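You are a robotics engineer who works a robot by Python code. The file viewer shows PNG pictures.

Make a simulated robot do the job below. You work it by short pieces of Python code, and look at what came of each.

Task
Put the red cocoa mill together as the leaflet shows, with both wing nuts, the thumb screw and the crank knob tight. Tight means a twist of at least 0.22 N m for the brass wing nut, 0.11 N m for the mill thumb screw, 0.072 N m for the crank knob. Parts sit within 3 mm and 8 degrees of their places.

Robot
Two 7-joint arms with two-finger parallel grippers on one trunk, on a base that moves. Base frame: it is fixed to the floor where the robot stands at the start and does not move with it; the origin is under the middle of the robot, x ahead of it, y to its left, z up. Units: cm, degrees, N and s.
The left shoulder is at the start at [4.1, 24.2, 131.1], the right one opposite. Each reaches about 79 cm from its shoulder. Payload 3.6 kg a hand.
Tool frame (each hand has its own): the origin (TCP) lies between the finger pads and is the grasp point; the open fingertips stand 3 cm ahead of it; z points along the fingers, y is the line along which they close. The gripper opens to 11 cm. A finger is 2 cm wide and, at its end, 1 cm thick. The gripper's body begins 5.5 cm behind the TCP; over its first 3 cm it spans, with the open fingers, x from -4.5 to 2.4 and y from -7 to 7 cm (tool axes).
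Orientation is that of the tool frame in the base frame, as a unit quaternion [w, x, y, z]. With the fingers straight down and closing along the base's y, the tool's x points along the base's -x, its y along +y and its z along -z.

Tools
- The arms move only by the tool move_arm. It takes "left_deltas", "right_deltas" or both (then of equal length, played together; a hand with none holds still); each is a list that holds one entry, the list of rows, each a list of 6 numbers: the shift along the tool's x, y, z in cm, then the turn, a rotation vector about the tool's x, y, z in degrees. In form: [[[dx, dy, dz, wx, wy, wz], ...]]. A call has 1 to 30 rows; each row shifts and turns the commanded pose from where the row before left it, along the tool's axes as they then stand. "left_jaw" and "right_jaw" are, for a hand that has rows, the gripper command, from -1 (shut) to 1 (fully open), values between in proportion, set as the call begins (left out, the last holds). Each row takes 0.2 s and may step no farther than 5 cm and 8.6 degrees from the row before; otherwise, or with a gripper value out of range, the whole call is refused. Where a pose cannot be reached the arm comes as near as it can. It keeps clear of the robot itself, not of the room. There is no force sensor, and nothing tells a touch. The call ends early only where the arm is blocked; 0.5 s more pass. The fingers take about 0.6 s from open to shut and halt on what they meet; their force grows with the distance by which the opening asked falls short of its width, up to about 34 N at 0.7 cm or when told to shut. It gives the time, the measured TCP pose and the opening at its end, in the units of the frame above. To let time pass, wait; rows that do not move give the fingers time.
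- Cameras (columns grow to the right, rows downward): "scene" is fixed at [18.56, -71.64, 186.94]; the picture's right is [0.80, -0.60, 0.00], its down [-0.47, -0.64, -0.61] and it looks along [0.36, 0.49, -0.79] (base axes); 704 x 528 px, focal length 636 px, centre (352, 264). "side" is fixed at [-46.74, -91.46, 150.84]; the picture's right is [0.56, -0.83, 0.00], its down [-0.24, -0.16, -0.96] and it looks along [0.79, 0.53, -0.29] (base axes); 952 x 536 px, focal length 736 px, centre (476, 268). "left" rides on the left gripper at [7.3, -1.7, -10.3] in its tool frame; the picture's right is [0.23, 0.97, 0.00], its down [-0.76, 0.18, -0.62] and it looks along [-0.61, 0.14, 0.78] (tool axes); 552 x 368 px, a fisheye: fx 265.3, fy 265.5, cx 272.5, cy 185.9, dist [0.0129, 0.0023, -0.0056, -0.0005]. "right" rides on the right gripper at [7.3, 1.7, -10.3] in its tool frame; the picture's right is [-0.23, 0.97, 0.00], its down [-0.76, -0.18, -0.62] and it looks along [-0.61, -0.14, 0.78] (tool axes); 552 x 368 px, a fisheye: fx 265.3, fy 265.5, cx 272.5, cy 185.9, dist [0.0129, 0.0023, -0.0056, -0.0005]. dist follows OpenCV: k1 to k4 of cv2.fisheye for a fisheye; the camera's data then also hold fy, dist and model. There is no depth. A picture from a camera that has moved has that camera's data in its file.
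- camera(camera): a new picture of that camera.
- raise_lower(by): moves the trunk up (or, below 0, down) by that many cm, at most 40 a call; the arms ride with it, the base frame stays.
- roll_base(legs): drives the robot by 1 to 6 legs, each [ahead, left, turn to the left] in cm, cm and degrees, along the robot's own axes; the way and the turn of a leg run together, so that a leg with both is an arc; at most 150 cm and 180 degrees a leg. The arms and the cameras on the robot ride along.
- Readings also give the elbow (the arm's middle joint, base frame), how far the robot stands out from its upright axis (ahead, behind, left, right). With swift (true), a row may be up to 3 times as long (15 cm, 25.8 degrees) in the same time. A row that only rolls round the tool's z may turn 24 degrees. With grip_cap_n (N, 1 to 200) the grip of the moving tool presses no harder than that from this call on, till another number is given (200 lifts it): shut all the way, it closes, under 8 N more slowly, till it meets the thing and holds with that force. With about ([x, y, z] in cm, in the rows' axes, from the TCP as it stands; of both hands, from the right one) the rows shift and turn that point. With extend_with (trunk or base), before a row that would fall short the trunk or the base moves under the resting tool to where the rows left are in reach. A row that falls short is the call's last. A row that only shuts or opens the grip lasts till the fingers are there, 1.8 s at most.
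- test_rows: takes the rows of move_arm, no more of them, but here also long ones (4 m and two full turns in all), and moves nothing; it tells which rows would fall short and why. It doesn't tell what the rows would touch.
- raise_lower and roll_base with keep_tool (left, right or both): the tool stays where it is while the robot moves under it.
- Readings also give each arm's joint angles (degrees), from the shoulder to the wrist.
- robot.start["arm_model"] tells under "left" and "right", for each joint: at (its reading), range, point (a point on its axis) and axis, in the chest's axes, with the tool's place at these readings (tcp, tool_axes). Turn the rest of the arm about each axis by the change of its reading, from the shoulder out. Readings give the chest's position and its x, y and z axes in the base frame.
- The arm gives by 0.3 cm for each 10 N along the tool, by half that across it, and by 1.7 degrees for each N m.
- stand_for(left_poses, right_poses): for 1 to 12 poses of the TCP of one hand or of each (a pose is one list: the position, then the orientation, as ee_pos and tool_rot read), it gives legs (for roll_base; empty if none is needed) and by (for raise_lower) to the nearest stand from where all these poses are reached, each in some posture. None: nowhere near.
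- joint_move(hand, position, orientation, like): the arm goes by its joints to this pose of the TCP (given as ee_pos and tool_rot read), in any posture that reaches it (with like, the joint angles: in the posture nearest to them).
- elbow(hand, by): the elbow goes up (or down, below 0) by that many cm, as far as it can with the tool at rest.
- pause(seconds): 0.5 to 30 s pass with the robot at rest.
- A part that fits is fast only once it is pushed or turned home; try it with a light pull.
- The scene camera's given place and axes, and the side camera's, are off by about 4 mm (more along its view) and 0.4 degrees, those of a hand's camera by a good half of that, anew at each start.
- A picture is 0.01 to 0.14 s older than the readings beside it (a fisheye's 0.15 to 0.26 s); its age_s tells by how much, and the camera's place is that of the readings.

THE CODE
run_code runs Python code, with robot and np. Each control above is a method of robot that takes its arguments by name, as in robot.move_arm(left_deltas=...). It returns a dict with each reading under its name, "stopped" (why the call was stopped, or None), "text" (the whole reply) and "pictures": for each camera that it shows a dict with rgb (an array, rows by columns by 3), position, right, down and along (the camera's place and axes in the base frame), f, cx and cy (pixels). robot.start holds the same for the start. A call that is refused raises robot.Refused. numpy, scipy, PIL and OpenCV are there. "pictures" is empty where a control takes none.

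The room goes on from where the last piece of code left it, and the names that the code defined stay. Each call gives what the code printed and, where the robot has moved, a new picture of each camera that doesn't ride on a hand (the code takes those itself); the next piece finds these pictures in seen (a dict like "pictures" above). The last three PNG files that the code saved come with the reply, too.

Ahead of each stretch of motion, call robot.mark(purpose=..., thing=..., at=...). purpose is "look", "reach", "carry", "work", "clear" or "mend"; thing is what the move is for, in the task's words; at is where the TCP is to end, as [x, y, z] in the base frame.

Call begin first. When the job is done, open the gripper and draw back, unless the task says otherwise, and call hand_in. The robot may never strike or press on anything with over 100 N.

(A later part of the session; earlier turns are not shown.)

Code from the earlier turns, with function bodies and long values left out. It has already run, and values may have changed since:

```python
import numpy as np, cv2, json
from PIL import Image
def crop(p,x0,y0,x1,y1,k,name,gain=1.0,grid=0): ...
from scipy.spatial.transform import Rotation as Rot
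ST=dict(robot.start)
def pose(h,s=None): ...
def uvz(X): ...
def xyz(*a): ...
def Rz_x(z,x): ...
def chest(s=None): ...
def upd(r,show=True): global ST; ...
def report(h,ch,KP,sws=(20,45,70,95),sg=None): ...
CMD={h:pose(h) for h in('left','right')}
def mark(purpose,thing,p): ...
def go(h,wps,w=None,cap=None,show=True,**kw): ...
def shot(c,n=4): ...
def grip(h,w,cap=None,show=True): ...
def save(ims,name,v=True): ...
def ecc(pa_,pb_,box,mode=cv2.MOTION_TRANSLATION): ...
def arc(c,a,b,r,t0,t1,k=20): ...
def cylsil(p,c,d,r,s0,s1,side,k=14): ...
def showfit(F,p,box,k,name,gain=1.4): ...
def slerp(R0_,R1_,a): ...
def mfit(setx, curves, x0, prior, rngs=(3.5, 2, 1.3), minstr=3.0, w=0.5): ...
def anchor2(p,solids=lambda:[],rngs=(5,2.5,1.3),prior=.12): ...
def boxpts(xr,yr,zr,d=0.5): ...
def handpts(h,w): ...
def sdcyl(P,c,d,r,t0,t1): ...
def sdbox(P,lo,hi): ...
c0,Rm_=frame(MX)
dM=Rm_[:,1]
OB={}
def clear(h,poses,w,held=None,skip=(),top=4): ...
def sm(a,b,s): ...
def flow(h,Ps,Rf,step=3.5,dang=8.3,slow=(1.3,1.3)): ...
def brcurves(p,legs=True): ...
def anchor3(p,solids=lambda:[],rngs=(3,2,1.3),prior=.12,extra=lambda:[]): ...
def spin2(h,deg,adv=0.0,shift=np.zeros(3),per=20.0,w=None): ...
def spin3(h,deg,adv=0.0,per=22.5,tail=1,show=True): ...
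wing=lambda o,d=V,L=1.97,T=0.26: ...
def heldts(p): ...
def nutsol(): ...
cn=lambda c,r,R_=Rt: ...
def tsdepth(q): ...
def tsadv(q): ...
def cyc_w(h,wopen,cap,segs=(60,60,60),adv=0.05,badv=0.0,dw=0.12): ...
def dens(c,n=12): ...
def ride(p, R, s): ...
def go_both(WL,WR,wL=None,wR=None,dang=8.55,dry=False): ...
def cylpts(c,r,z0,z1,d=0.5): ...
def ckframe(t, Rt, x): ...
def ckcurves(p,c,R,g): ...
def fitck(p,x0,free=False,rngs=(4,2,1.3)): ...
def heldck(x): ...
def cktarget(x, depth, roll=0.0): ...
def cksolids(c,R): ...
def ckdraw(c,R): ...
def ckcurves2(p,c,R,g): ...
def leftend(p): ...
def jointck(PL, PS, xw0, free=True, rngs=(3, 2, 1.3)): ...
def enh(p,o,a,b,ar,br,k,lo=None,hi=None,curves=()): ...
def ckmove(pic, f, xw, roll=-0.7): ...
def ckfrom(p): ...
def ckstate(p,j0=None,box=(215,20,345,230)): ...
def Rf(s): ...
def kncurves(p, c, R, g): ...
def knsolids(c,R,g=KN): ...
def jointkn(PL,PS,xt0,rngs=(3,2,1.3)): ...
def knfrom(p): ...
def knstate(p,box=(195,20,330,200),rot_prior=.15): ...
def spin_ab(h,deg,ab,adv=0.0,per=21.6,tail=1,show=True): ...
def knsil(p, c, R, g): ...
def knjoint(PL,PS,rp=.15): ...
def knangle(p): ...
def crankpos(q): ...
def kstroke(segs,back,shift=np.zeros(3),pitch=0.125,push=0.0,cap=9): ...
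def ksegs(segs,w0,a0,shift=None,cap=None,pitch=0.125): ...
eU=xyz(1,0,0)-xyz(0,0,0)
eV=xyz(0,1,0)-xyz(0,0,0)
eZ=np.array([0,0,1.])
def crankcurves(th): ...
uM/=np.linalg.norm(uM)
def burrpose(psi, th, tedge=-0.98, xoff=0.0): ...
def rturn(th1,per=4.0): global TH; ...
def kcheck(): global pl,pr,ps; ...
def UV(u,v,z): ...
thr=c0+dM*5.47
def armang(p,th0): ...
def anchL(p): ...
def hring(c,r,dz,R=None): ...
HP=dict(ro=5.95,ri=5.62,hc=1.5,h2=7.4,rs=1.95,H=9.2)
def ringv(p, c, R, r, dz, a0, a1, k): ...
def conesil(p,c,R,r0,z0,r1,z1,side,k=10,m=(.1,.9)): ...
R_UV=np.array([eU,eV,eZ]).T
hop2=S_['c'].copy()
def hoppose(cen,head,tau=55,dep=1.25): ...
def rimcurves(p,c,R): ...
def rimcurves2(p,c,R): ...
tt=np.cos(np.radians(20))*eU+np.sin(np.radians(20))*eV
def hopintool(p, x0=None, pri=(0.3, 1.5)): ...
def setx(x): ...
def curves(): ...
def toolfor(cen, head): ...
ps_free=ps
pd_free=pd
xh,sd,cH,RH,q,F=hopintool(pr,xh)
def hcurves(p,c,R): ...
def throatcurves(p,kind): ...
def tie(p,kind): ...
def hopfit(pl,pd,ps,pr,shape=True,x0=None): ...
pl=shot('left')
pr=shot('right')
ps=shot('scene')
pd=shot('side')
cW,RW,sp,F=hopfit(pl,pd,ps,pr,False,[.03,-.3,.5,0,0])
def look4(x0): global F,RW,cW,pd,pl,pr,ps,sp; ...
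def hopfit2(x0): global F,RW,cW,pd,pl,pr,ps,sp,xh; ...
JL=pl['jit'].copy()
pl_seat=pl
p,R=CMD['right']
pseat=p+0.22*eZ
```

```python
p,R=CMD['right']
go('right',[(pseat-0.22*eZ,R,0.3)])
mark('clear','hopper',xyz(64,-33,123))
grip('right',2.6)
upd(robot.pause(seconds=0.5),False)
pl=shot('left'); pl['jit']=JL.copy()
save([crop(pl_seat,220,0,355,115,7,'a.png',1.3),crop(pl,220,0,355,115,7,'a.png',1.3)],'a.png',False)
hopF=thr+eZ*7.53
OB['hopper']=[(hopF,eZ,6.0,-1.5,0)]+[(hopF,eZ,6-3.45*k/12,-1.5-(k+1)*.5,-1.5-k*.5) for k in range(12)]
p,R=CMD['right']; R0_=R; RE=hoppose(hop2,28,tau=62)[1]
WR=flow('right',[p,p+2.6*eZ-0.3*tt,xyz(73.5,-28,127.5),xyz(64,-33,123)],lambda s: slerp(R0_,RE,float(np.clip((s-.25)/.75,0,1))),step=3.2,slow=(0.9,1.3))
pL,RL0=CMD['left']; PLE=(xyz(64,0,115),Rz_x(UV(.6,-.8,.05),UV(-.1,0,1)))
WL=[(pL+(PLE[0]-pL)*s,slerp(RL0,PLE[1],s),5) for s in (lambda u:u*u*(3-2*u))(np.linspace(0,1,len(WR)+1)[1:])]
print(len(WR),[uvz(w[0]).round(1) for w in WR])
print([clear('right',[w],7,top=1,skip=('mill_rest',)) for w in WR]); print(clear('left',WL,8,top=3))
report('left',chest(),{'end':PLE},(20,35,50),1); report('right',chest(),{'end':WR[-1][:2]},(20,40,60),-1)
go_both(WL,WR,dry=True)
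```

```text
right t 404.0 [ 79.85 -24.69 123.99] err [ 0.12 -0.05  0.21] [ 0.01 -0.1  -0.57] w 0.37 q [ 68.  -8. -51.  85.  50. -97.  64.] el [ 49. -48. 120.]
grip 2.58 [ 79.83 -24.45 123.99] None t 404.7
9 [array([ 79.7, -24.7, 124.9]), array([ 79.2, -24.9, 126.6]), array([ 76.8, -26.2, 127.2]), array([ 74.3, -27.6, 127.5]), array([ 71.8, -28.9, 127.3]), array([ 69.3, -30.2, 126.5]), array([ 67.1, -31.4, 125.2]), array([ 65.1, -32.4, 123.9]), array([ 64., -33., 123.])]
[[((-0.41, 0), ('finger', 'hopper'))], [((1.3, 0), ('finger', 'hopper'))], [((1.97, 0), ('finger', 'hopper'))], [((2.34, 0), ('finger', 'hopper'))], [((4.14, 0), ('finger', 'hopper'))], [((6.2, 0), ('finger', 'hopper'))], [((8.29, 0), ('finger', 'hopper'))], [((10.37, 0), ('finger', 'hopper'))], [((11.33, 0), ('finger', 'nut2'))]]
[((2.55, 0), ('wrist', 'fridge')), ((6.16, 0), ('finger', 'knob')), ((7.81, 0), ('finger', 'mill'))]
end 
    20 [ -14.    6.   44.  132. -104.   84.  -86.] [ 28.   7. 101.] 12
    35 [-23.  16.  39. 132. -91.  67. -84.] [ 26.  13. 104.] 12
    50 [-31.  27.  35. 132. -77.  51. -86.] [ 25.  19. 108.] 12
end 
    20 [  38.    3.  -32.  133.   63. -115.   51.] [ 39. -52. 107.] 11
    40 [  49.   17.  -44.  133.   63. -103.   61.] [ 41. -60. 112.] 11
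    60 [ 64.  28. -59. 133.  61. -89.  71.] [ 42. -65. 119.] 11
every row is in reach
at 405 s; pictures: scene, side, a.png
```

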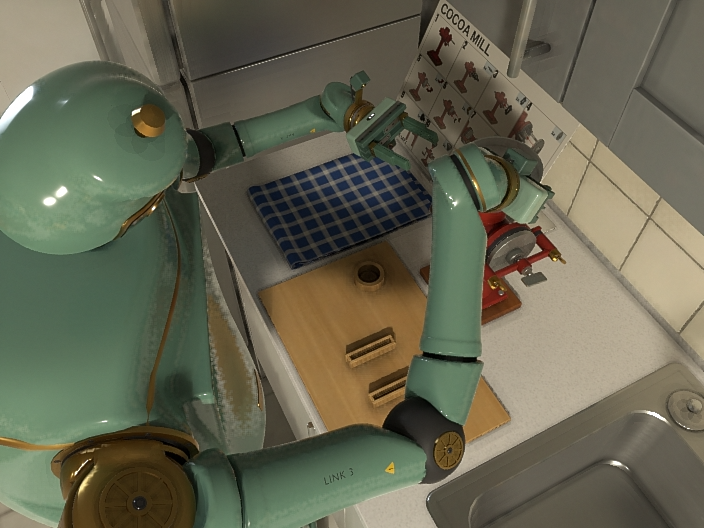

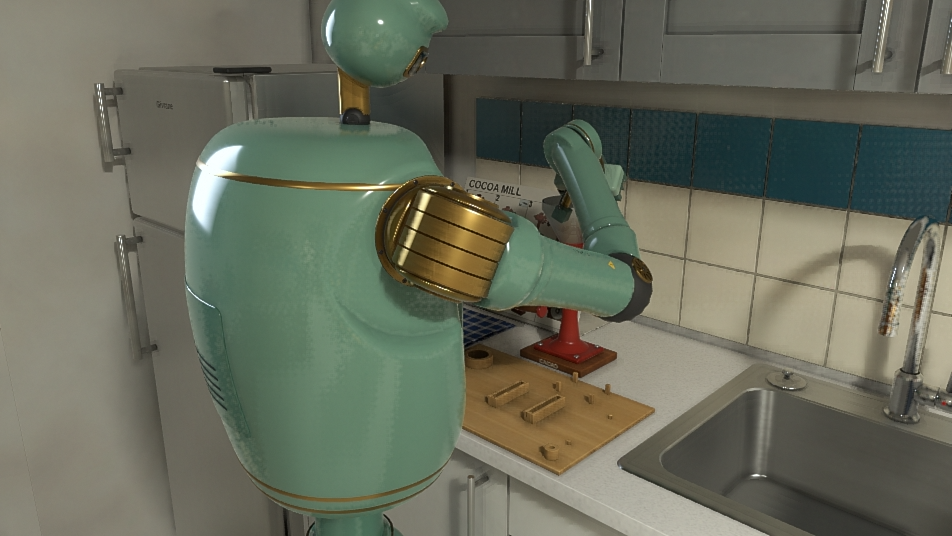

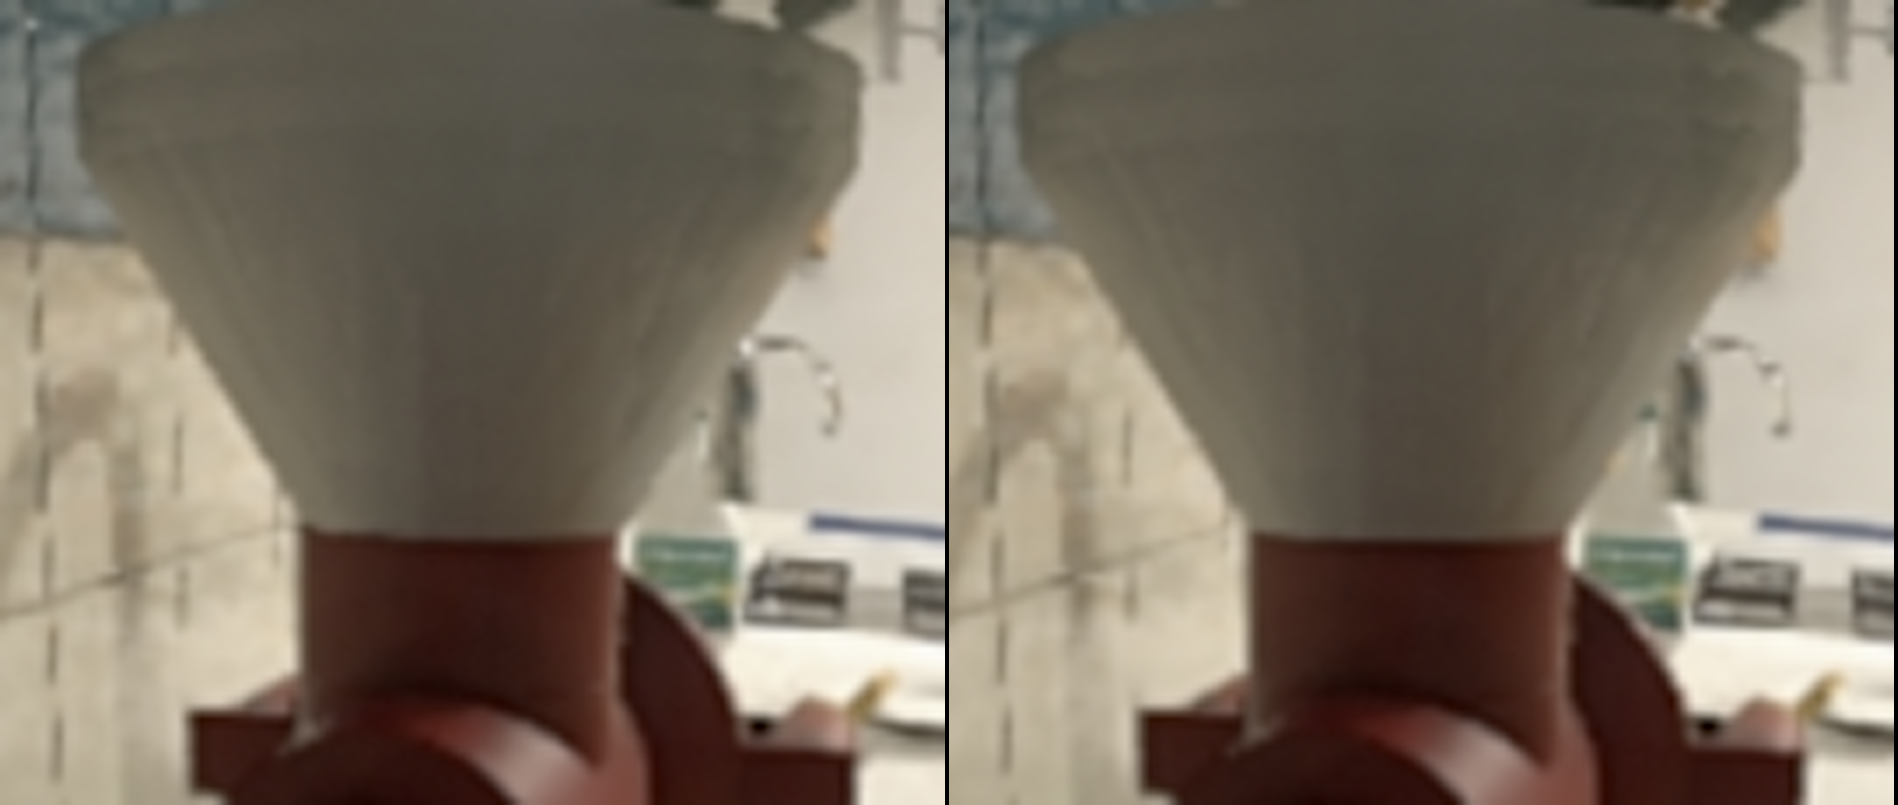

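```python
p,R=CMD['right']
WR=flow('right',[p,p+2.9*eZ-0.3*tt,xyz(73.5,-28,127.7),xyz(65,-34,124)],lambda s: slerp(R0_,RE,float(np.clip((s-.25)/.75,0,1))),step=3.2,slow=(0.9,1.3))
PLE=(xyz(66.5,1.5,115),Rz_x(UV(.55,-.83,.12),UV(-.1,0,1)))
WL=[(pL+(PLE[0]-pL)*s,slerp(RL0,PLE[1],s),5) for s in (lambda u:u*u*(3-2*u))(np.linspace(0,1,len(WR)+1)[1:])]
print(clear('right',WR[1:],8,top=3,skip=('mill_rest',)),clear('left',WL,9,top=2))
mark('clear','hopper',WR[-1][0])
ok=go_both(WL,WR,wL=9,wR=8)
upd(robot.pause(seconds=0.5),False)
pl=shot('left'); pr=shot('right'); ps=shot('scene'); ps['jit']=ps_free['jit']; pd=shot('side'); pd['jit']=pd_free['jit']
a=crop(ps,400,110,600,340,6,'a.png',1.2)
b=crop(pl,120,0,420,260,5,'b.png',1.4)
c=crop(pr,0,0,552,300,3,'c.png',1.4); Image.fromarray(c[::-1,::-1].copy()).save('c.png')
```

```text
[((1.36, 0), ('finger', 'hopper')), ((2.97, 0), ('wrist', 'cupboard')), ((5.6, 0), ('block', 'hopper'))] [((2.5, 1), ('wrist', 'fridge')), ((6.4, 0), ('finger', 'knob'))]
right [ 65.04 -33.79 124.15] z [ 0.78  0.41 -0.47] x [-0.41 -0.22 -0.88] w 8.0 q [  50.   16.  -41.  131.   66. -104.   60.] el [ 41. -60. 112.]
left [ 66.62   1.53 114.75] z [ 0.55 -0.83  0.12] x [-0.13  0.05  0.99] w 8.97 q [-27.  32.  32. 122. -65.  54. -97.] el [ 28.  20. 108.]
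t 407.4 stopped None chest [ 24.91 -22.59 131.38]
at 408 s; pictures: scene, side, a.png, b.png, c.png
```

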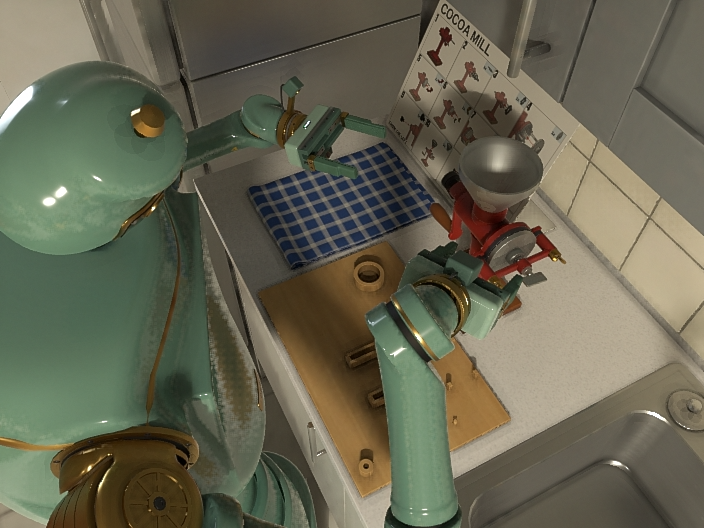

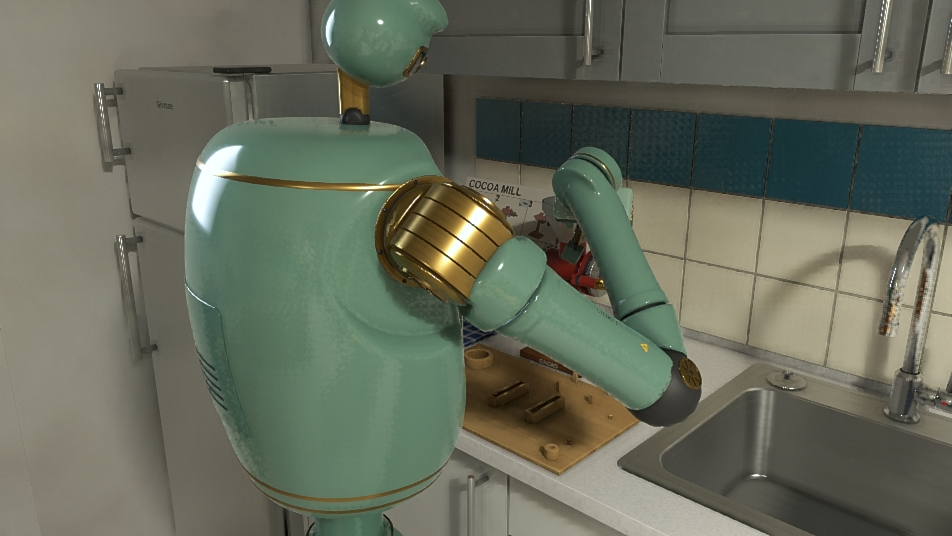

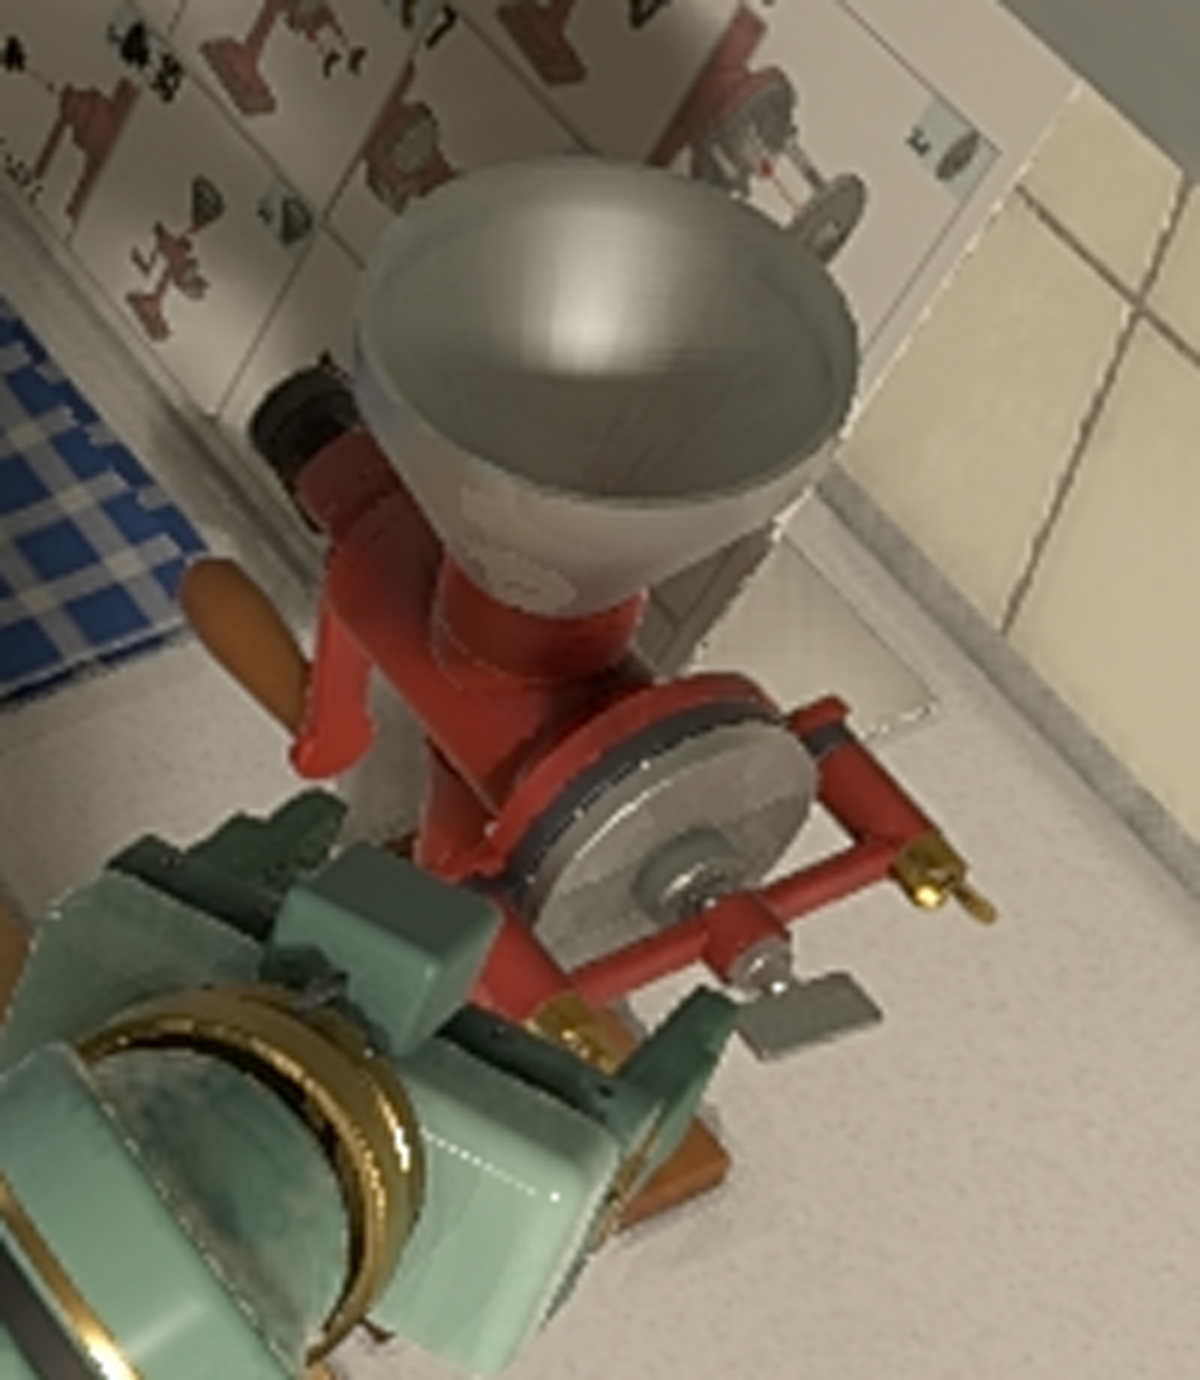

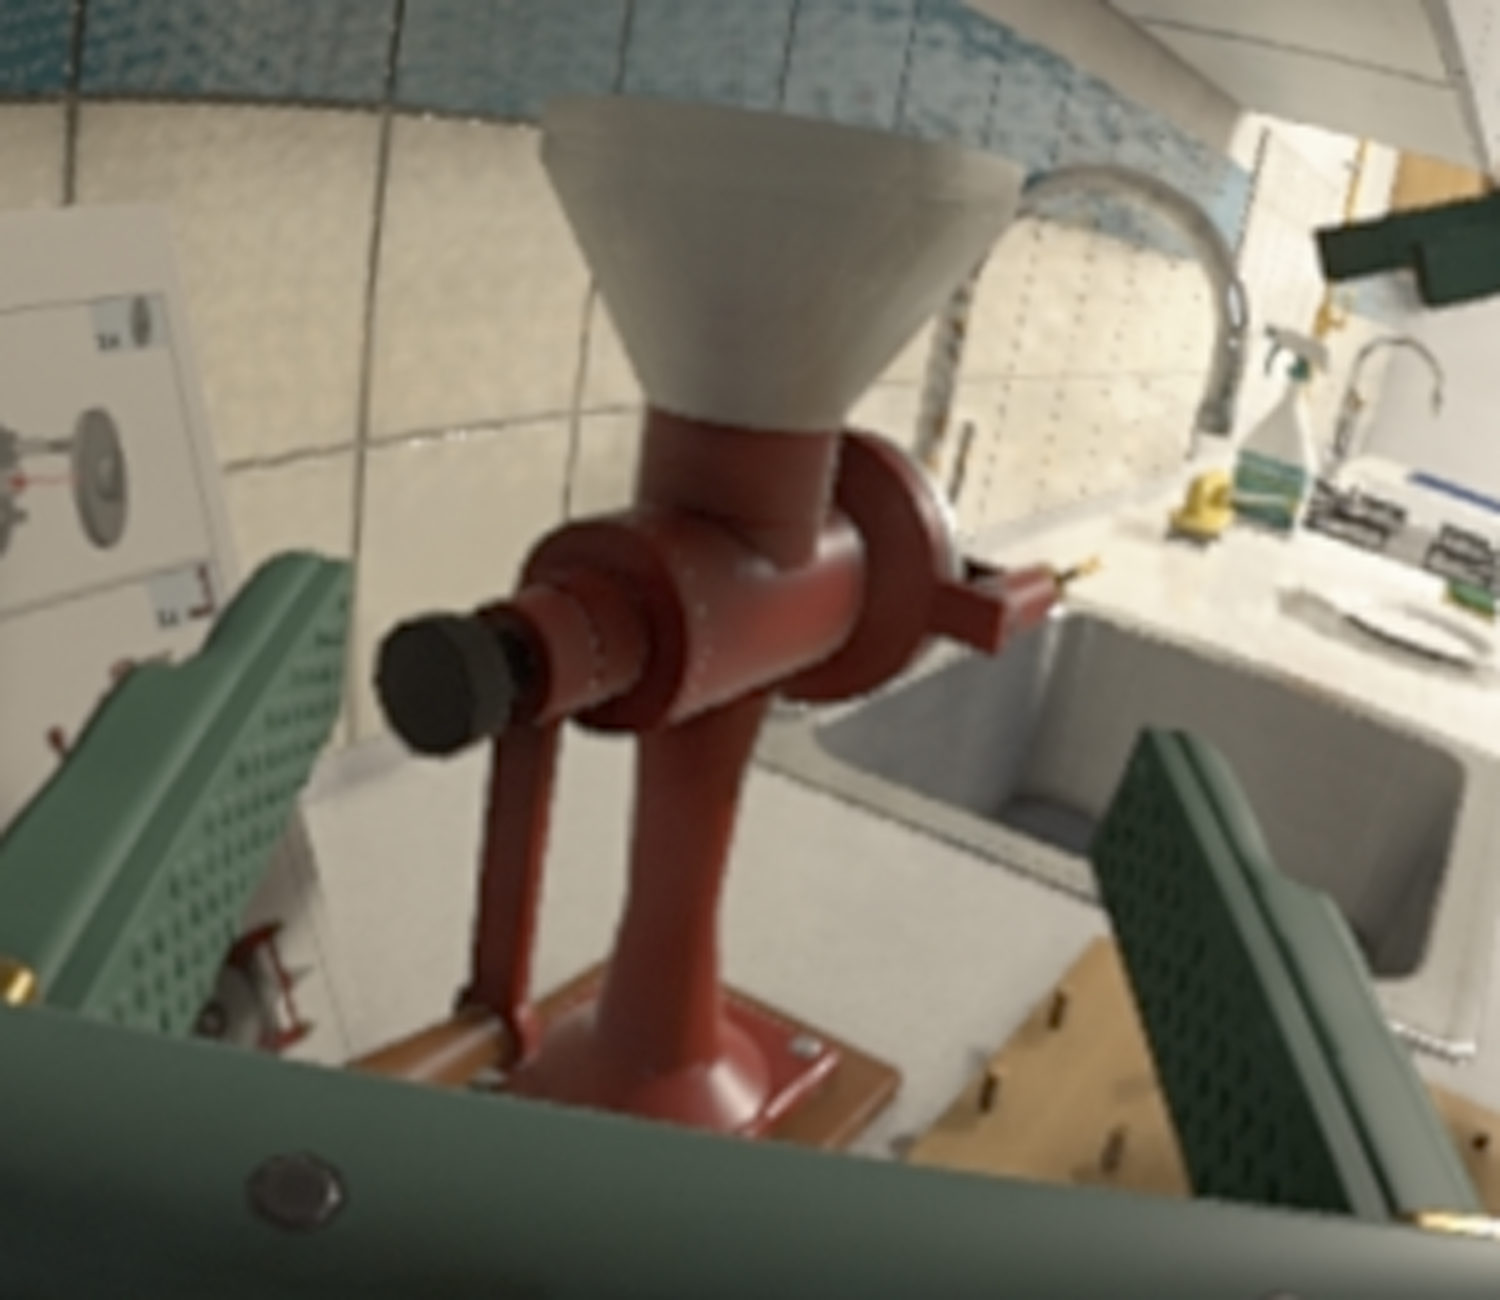

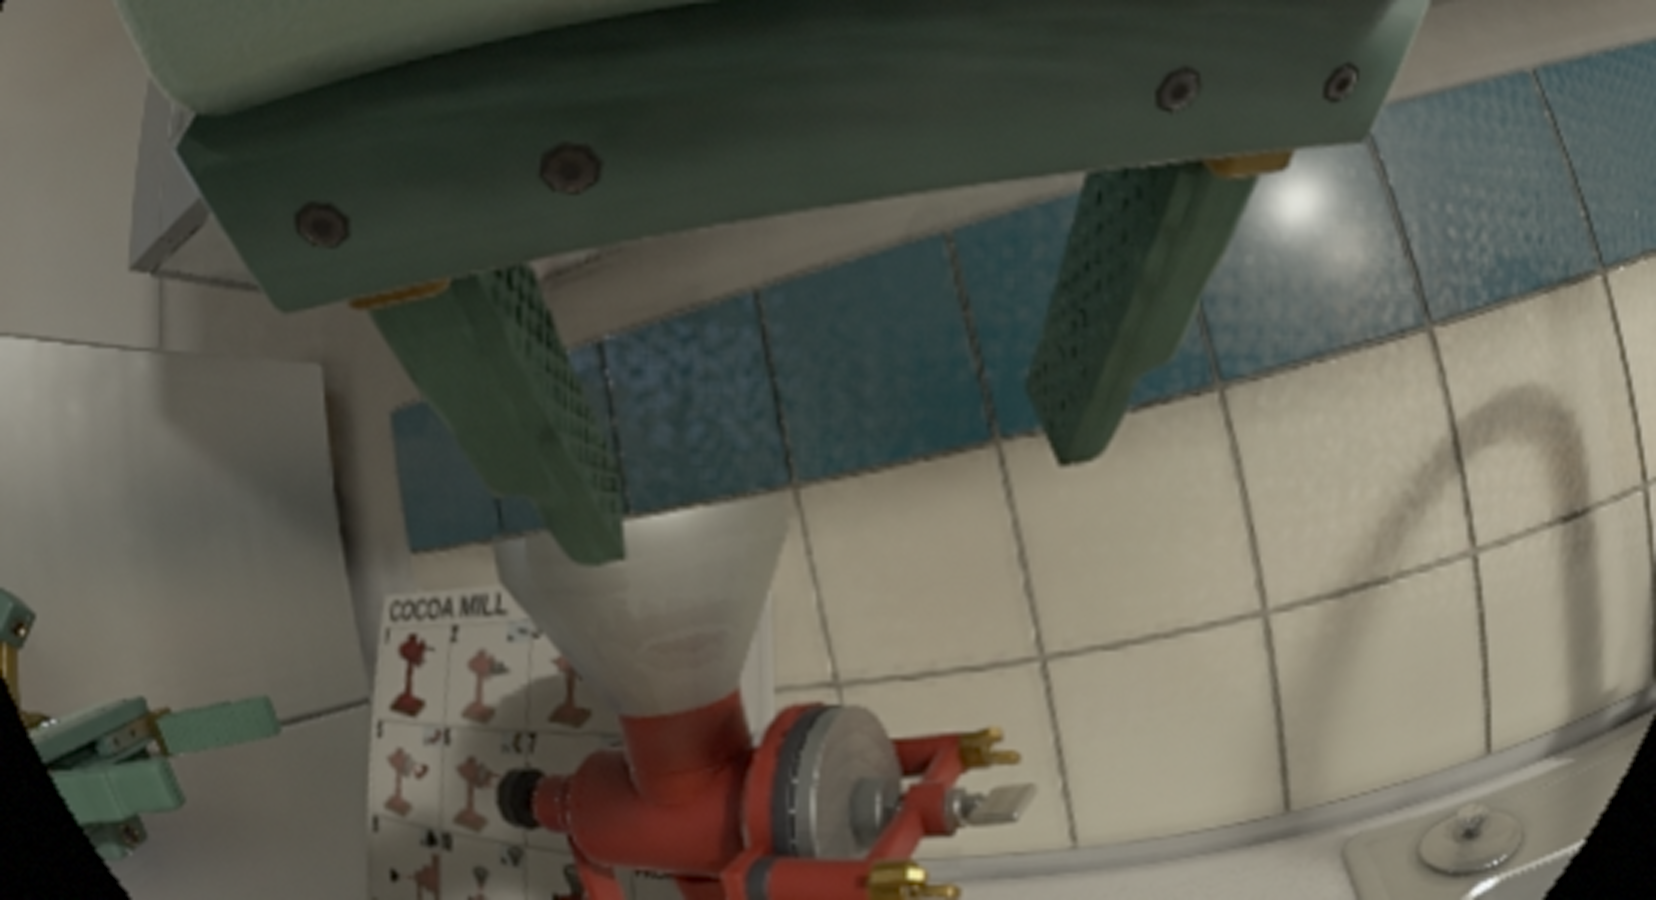

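```python
xL,FL=anchL(pl); pr['jit']=np.zeros(6); Fr=anchor2(pr,solids=lambda:[(hopF,eZ,3,-7.5,0)],prior=.25)
s={}
def setx(x): s['R']=Rot.from_rotvec(np.radians(x[3]*eU+x[4]*eV)).as_matrix()@R_UV; s['c']=hopF+R_UV@x[:3]
def curves():
    c,R=s['c'],s['R']; C=[(pl,*conesil(pl,c,R,6,-1.5,2.56,-7.53,k,14,(.05,.93))) for k in(-1,1)]+[(pl,*ringv(pl,c,R,2.56,-7.53,-55,55,10)),(pl,*ringv(pl,c,R,6,0,-70,70,14))]
    C+=[(ps,*ringv(ps,c,R,6,0,85,275,36)),(ps,*ringv(ps,c,R,5.67,0,-80,80,26)),(ps,*ringv(ps,c,R,2.56,-7.53,-50,50,10))]
    return [(p,X,T,[]) for p,X,T in C]
x,sd,F=mfit(setx,curves,np.zeros(5),[.3]*3+[2,2],(2.5,1.6,1),minstr=2); print('hopper: rim offset, tilt',x,'shoulder-throat',uvz(s['c']-7.53*s['R'][:,2]-thr))
# stations along the axis: turning burr's back, crank hub's end, knob's face
for nm,t0,r,pics in(('burr back',-1.55,4.31,(ps,pr)),('hub end',14.17,1.46,(pl,)),('knob face',16.68,1.6,(pl,))):
    def setx(x): s['t']=x[0]
    def curves(): return [(p,*arc(c0+s['t']*dM,uM,eZ,r,*((20,160) if nm=='burr back' else (100,250)),24),[]) for p in pics]
    x,sd,_=mfit(setx,curves,[t0],[.3],(1.6,1.2,1),minstr=2); print(nm,t0,x.round(2))
ims=[crop(p,480,215,575,300,6,'a.png',1.2) for p in(ps_free,ps)]
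st=dict(robot.start['pictures']['scene']); st['f32']=st['rgb'].astype(np.float32)
save(ims,'a.png',False)
save([crop(st,190,0,704,528,1.8,'b.png'),crop(ps,190,0,704,528,1.8,'b.png')],'b.png',False)
c=crop(pr,190,0,380,130,9,'c.png',1.4); Image.fromarray(c[::-1,::-1].copy()).save('c.png')
for nm,box in(('far nut',(545,248,568,268)),('thumb screw',(526,266,550,288)),('knob',(440,168,462,190))):
    try: print(nm,ecc(ps_free,ps,box))
    except Exception as e: print(nm,'no match')
for nm,box in(('leaflet',(425,5,480,70)),('towel',(250,190,320,262)),('board',(262,285,330,370))):
    try: print(nm,ecc(st,ps,box))
    except Exception as e: print(nm,'no match')
```

```text
anchor right [-0.08 -0.05  0.16 -0.06 -0.   -0.03] [0.05 0.05 0.05 0.09 0.08 0.08] tool [ 65.14 -33.81 124.33] z [ 44.66  23.68 -26.98]
hopper: rim offset, tilt [ 0.02  0.05 -0.05  0.42  0.59] shoulder-throat [-0.06  0.1  -0.05]
burr back -1.55 [-1.59]
hub end 14.17 [14.11]
knob face 16.68 [16.73]
far nut (1.0, array([-0.01,  0.  ], dtype=float32))
thumb screw (1.0, array([-0.01, -0.01], dtype=float32))
knob (0.86, array([0.01, 0.03], dtype=float32))
leaflet (1.0, array([-0.,  0.], dtype=float32))
towel (0.81, array([0.04, 0.02], dtype=float32))
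board (0.18, array([0.99, 2.77], dtype=float32))
at 408 s; pictures: a.png, b.png, c.png
```

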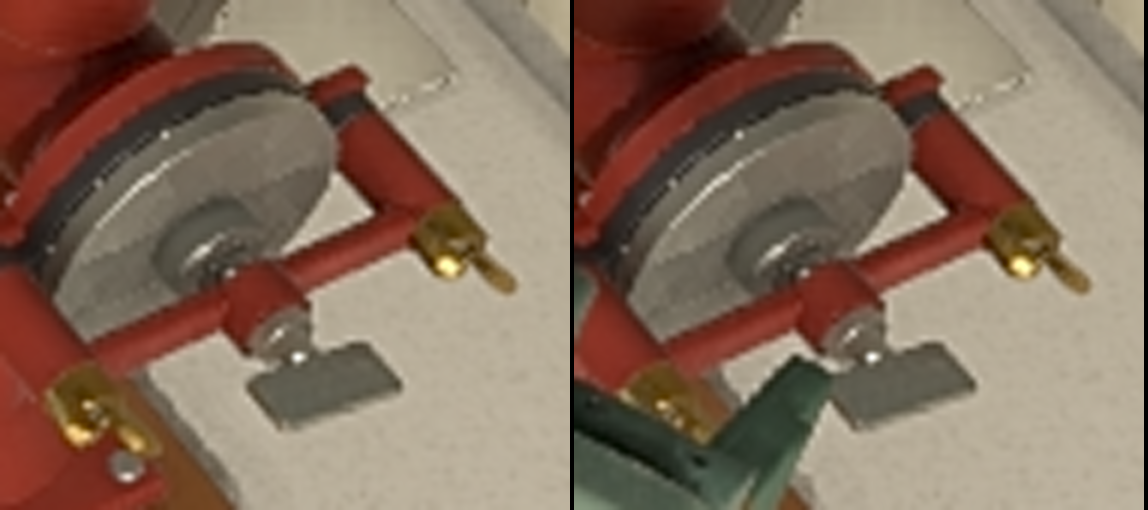

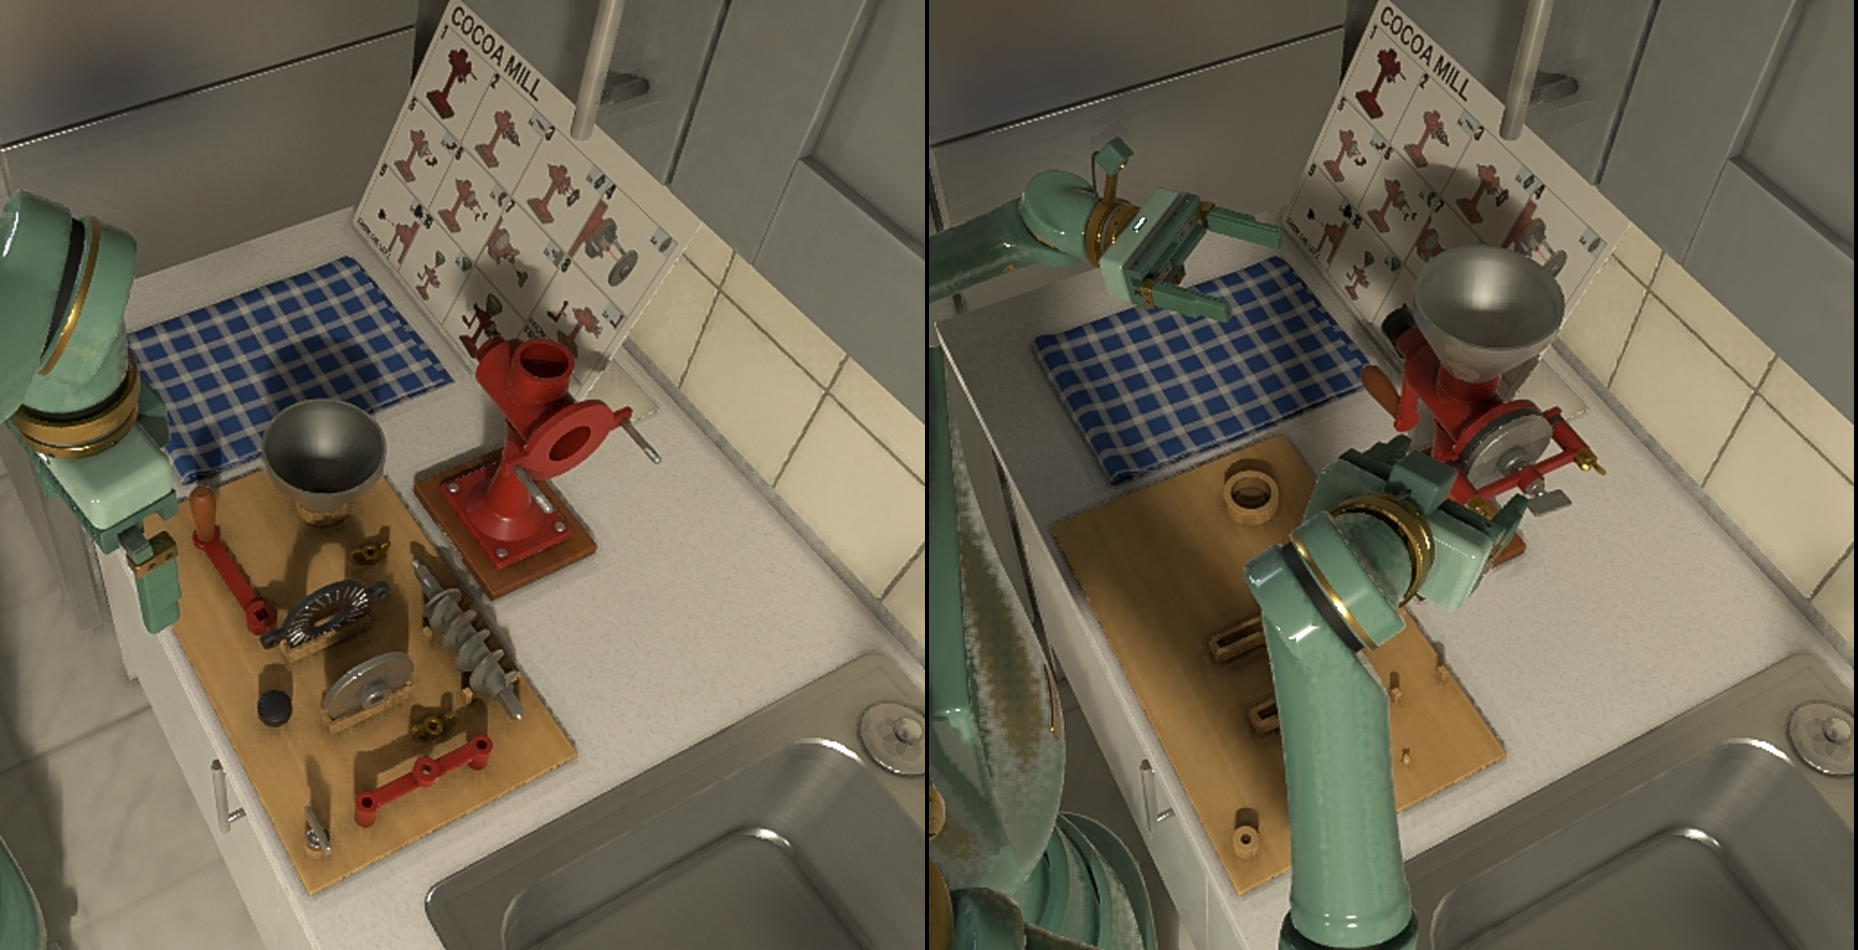

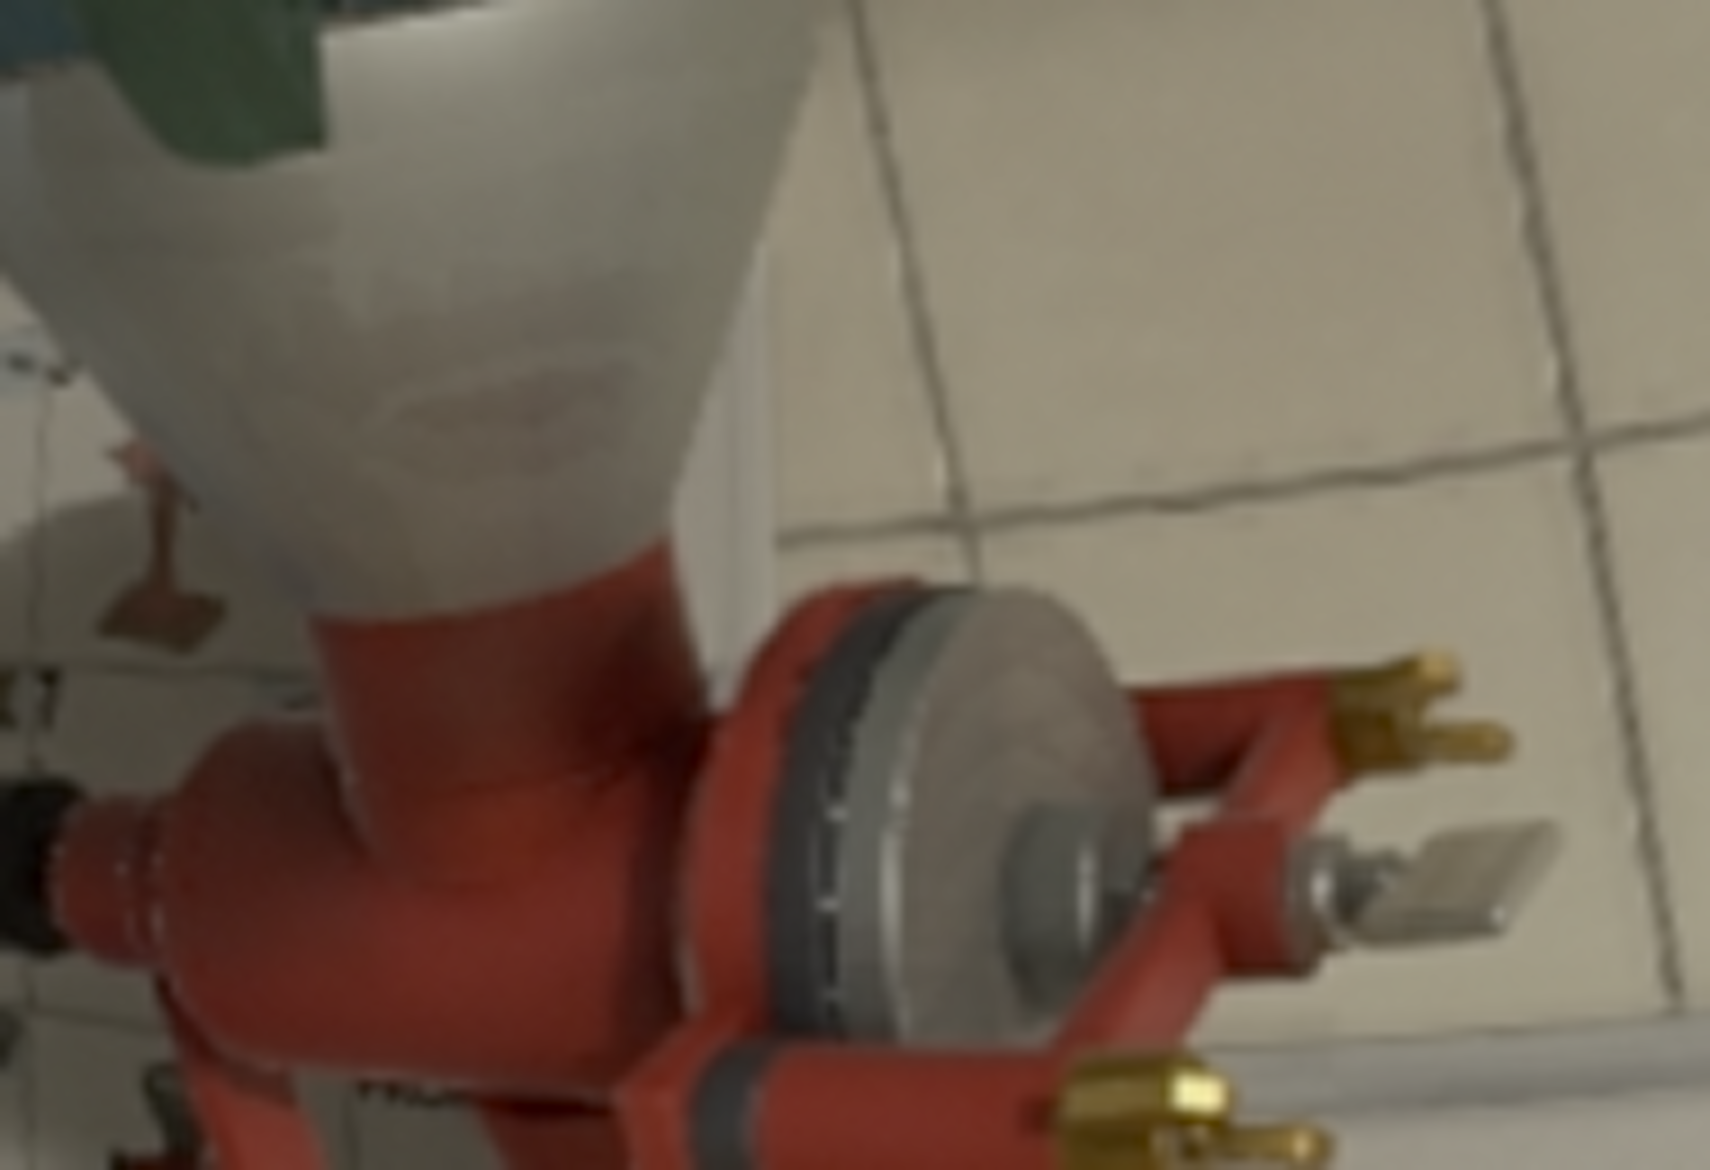

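Request:
hand_in()

```text
Handed in.
```

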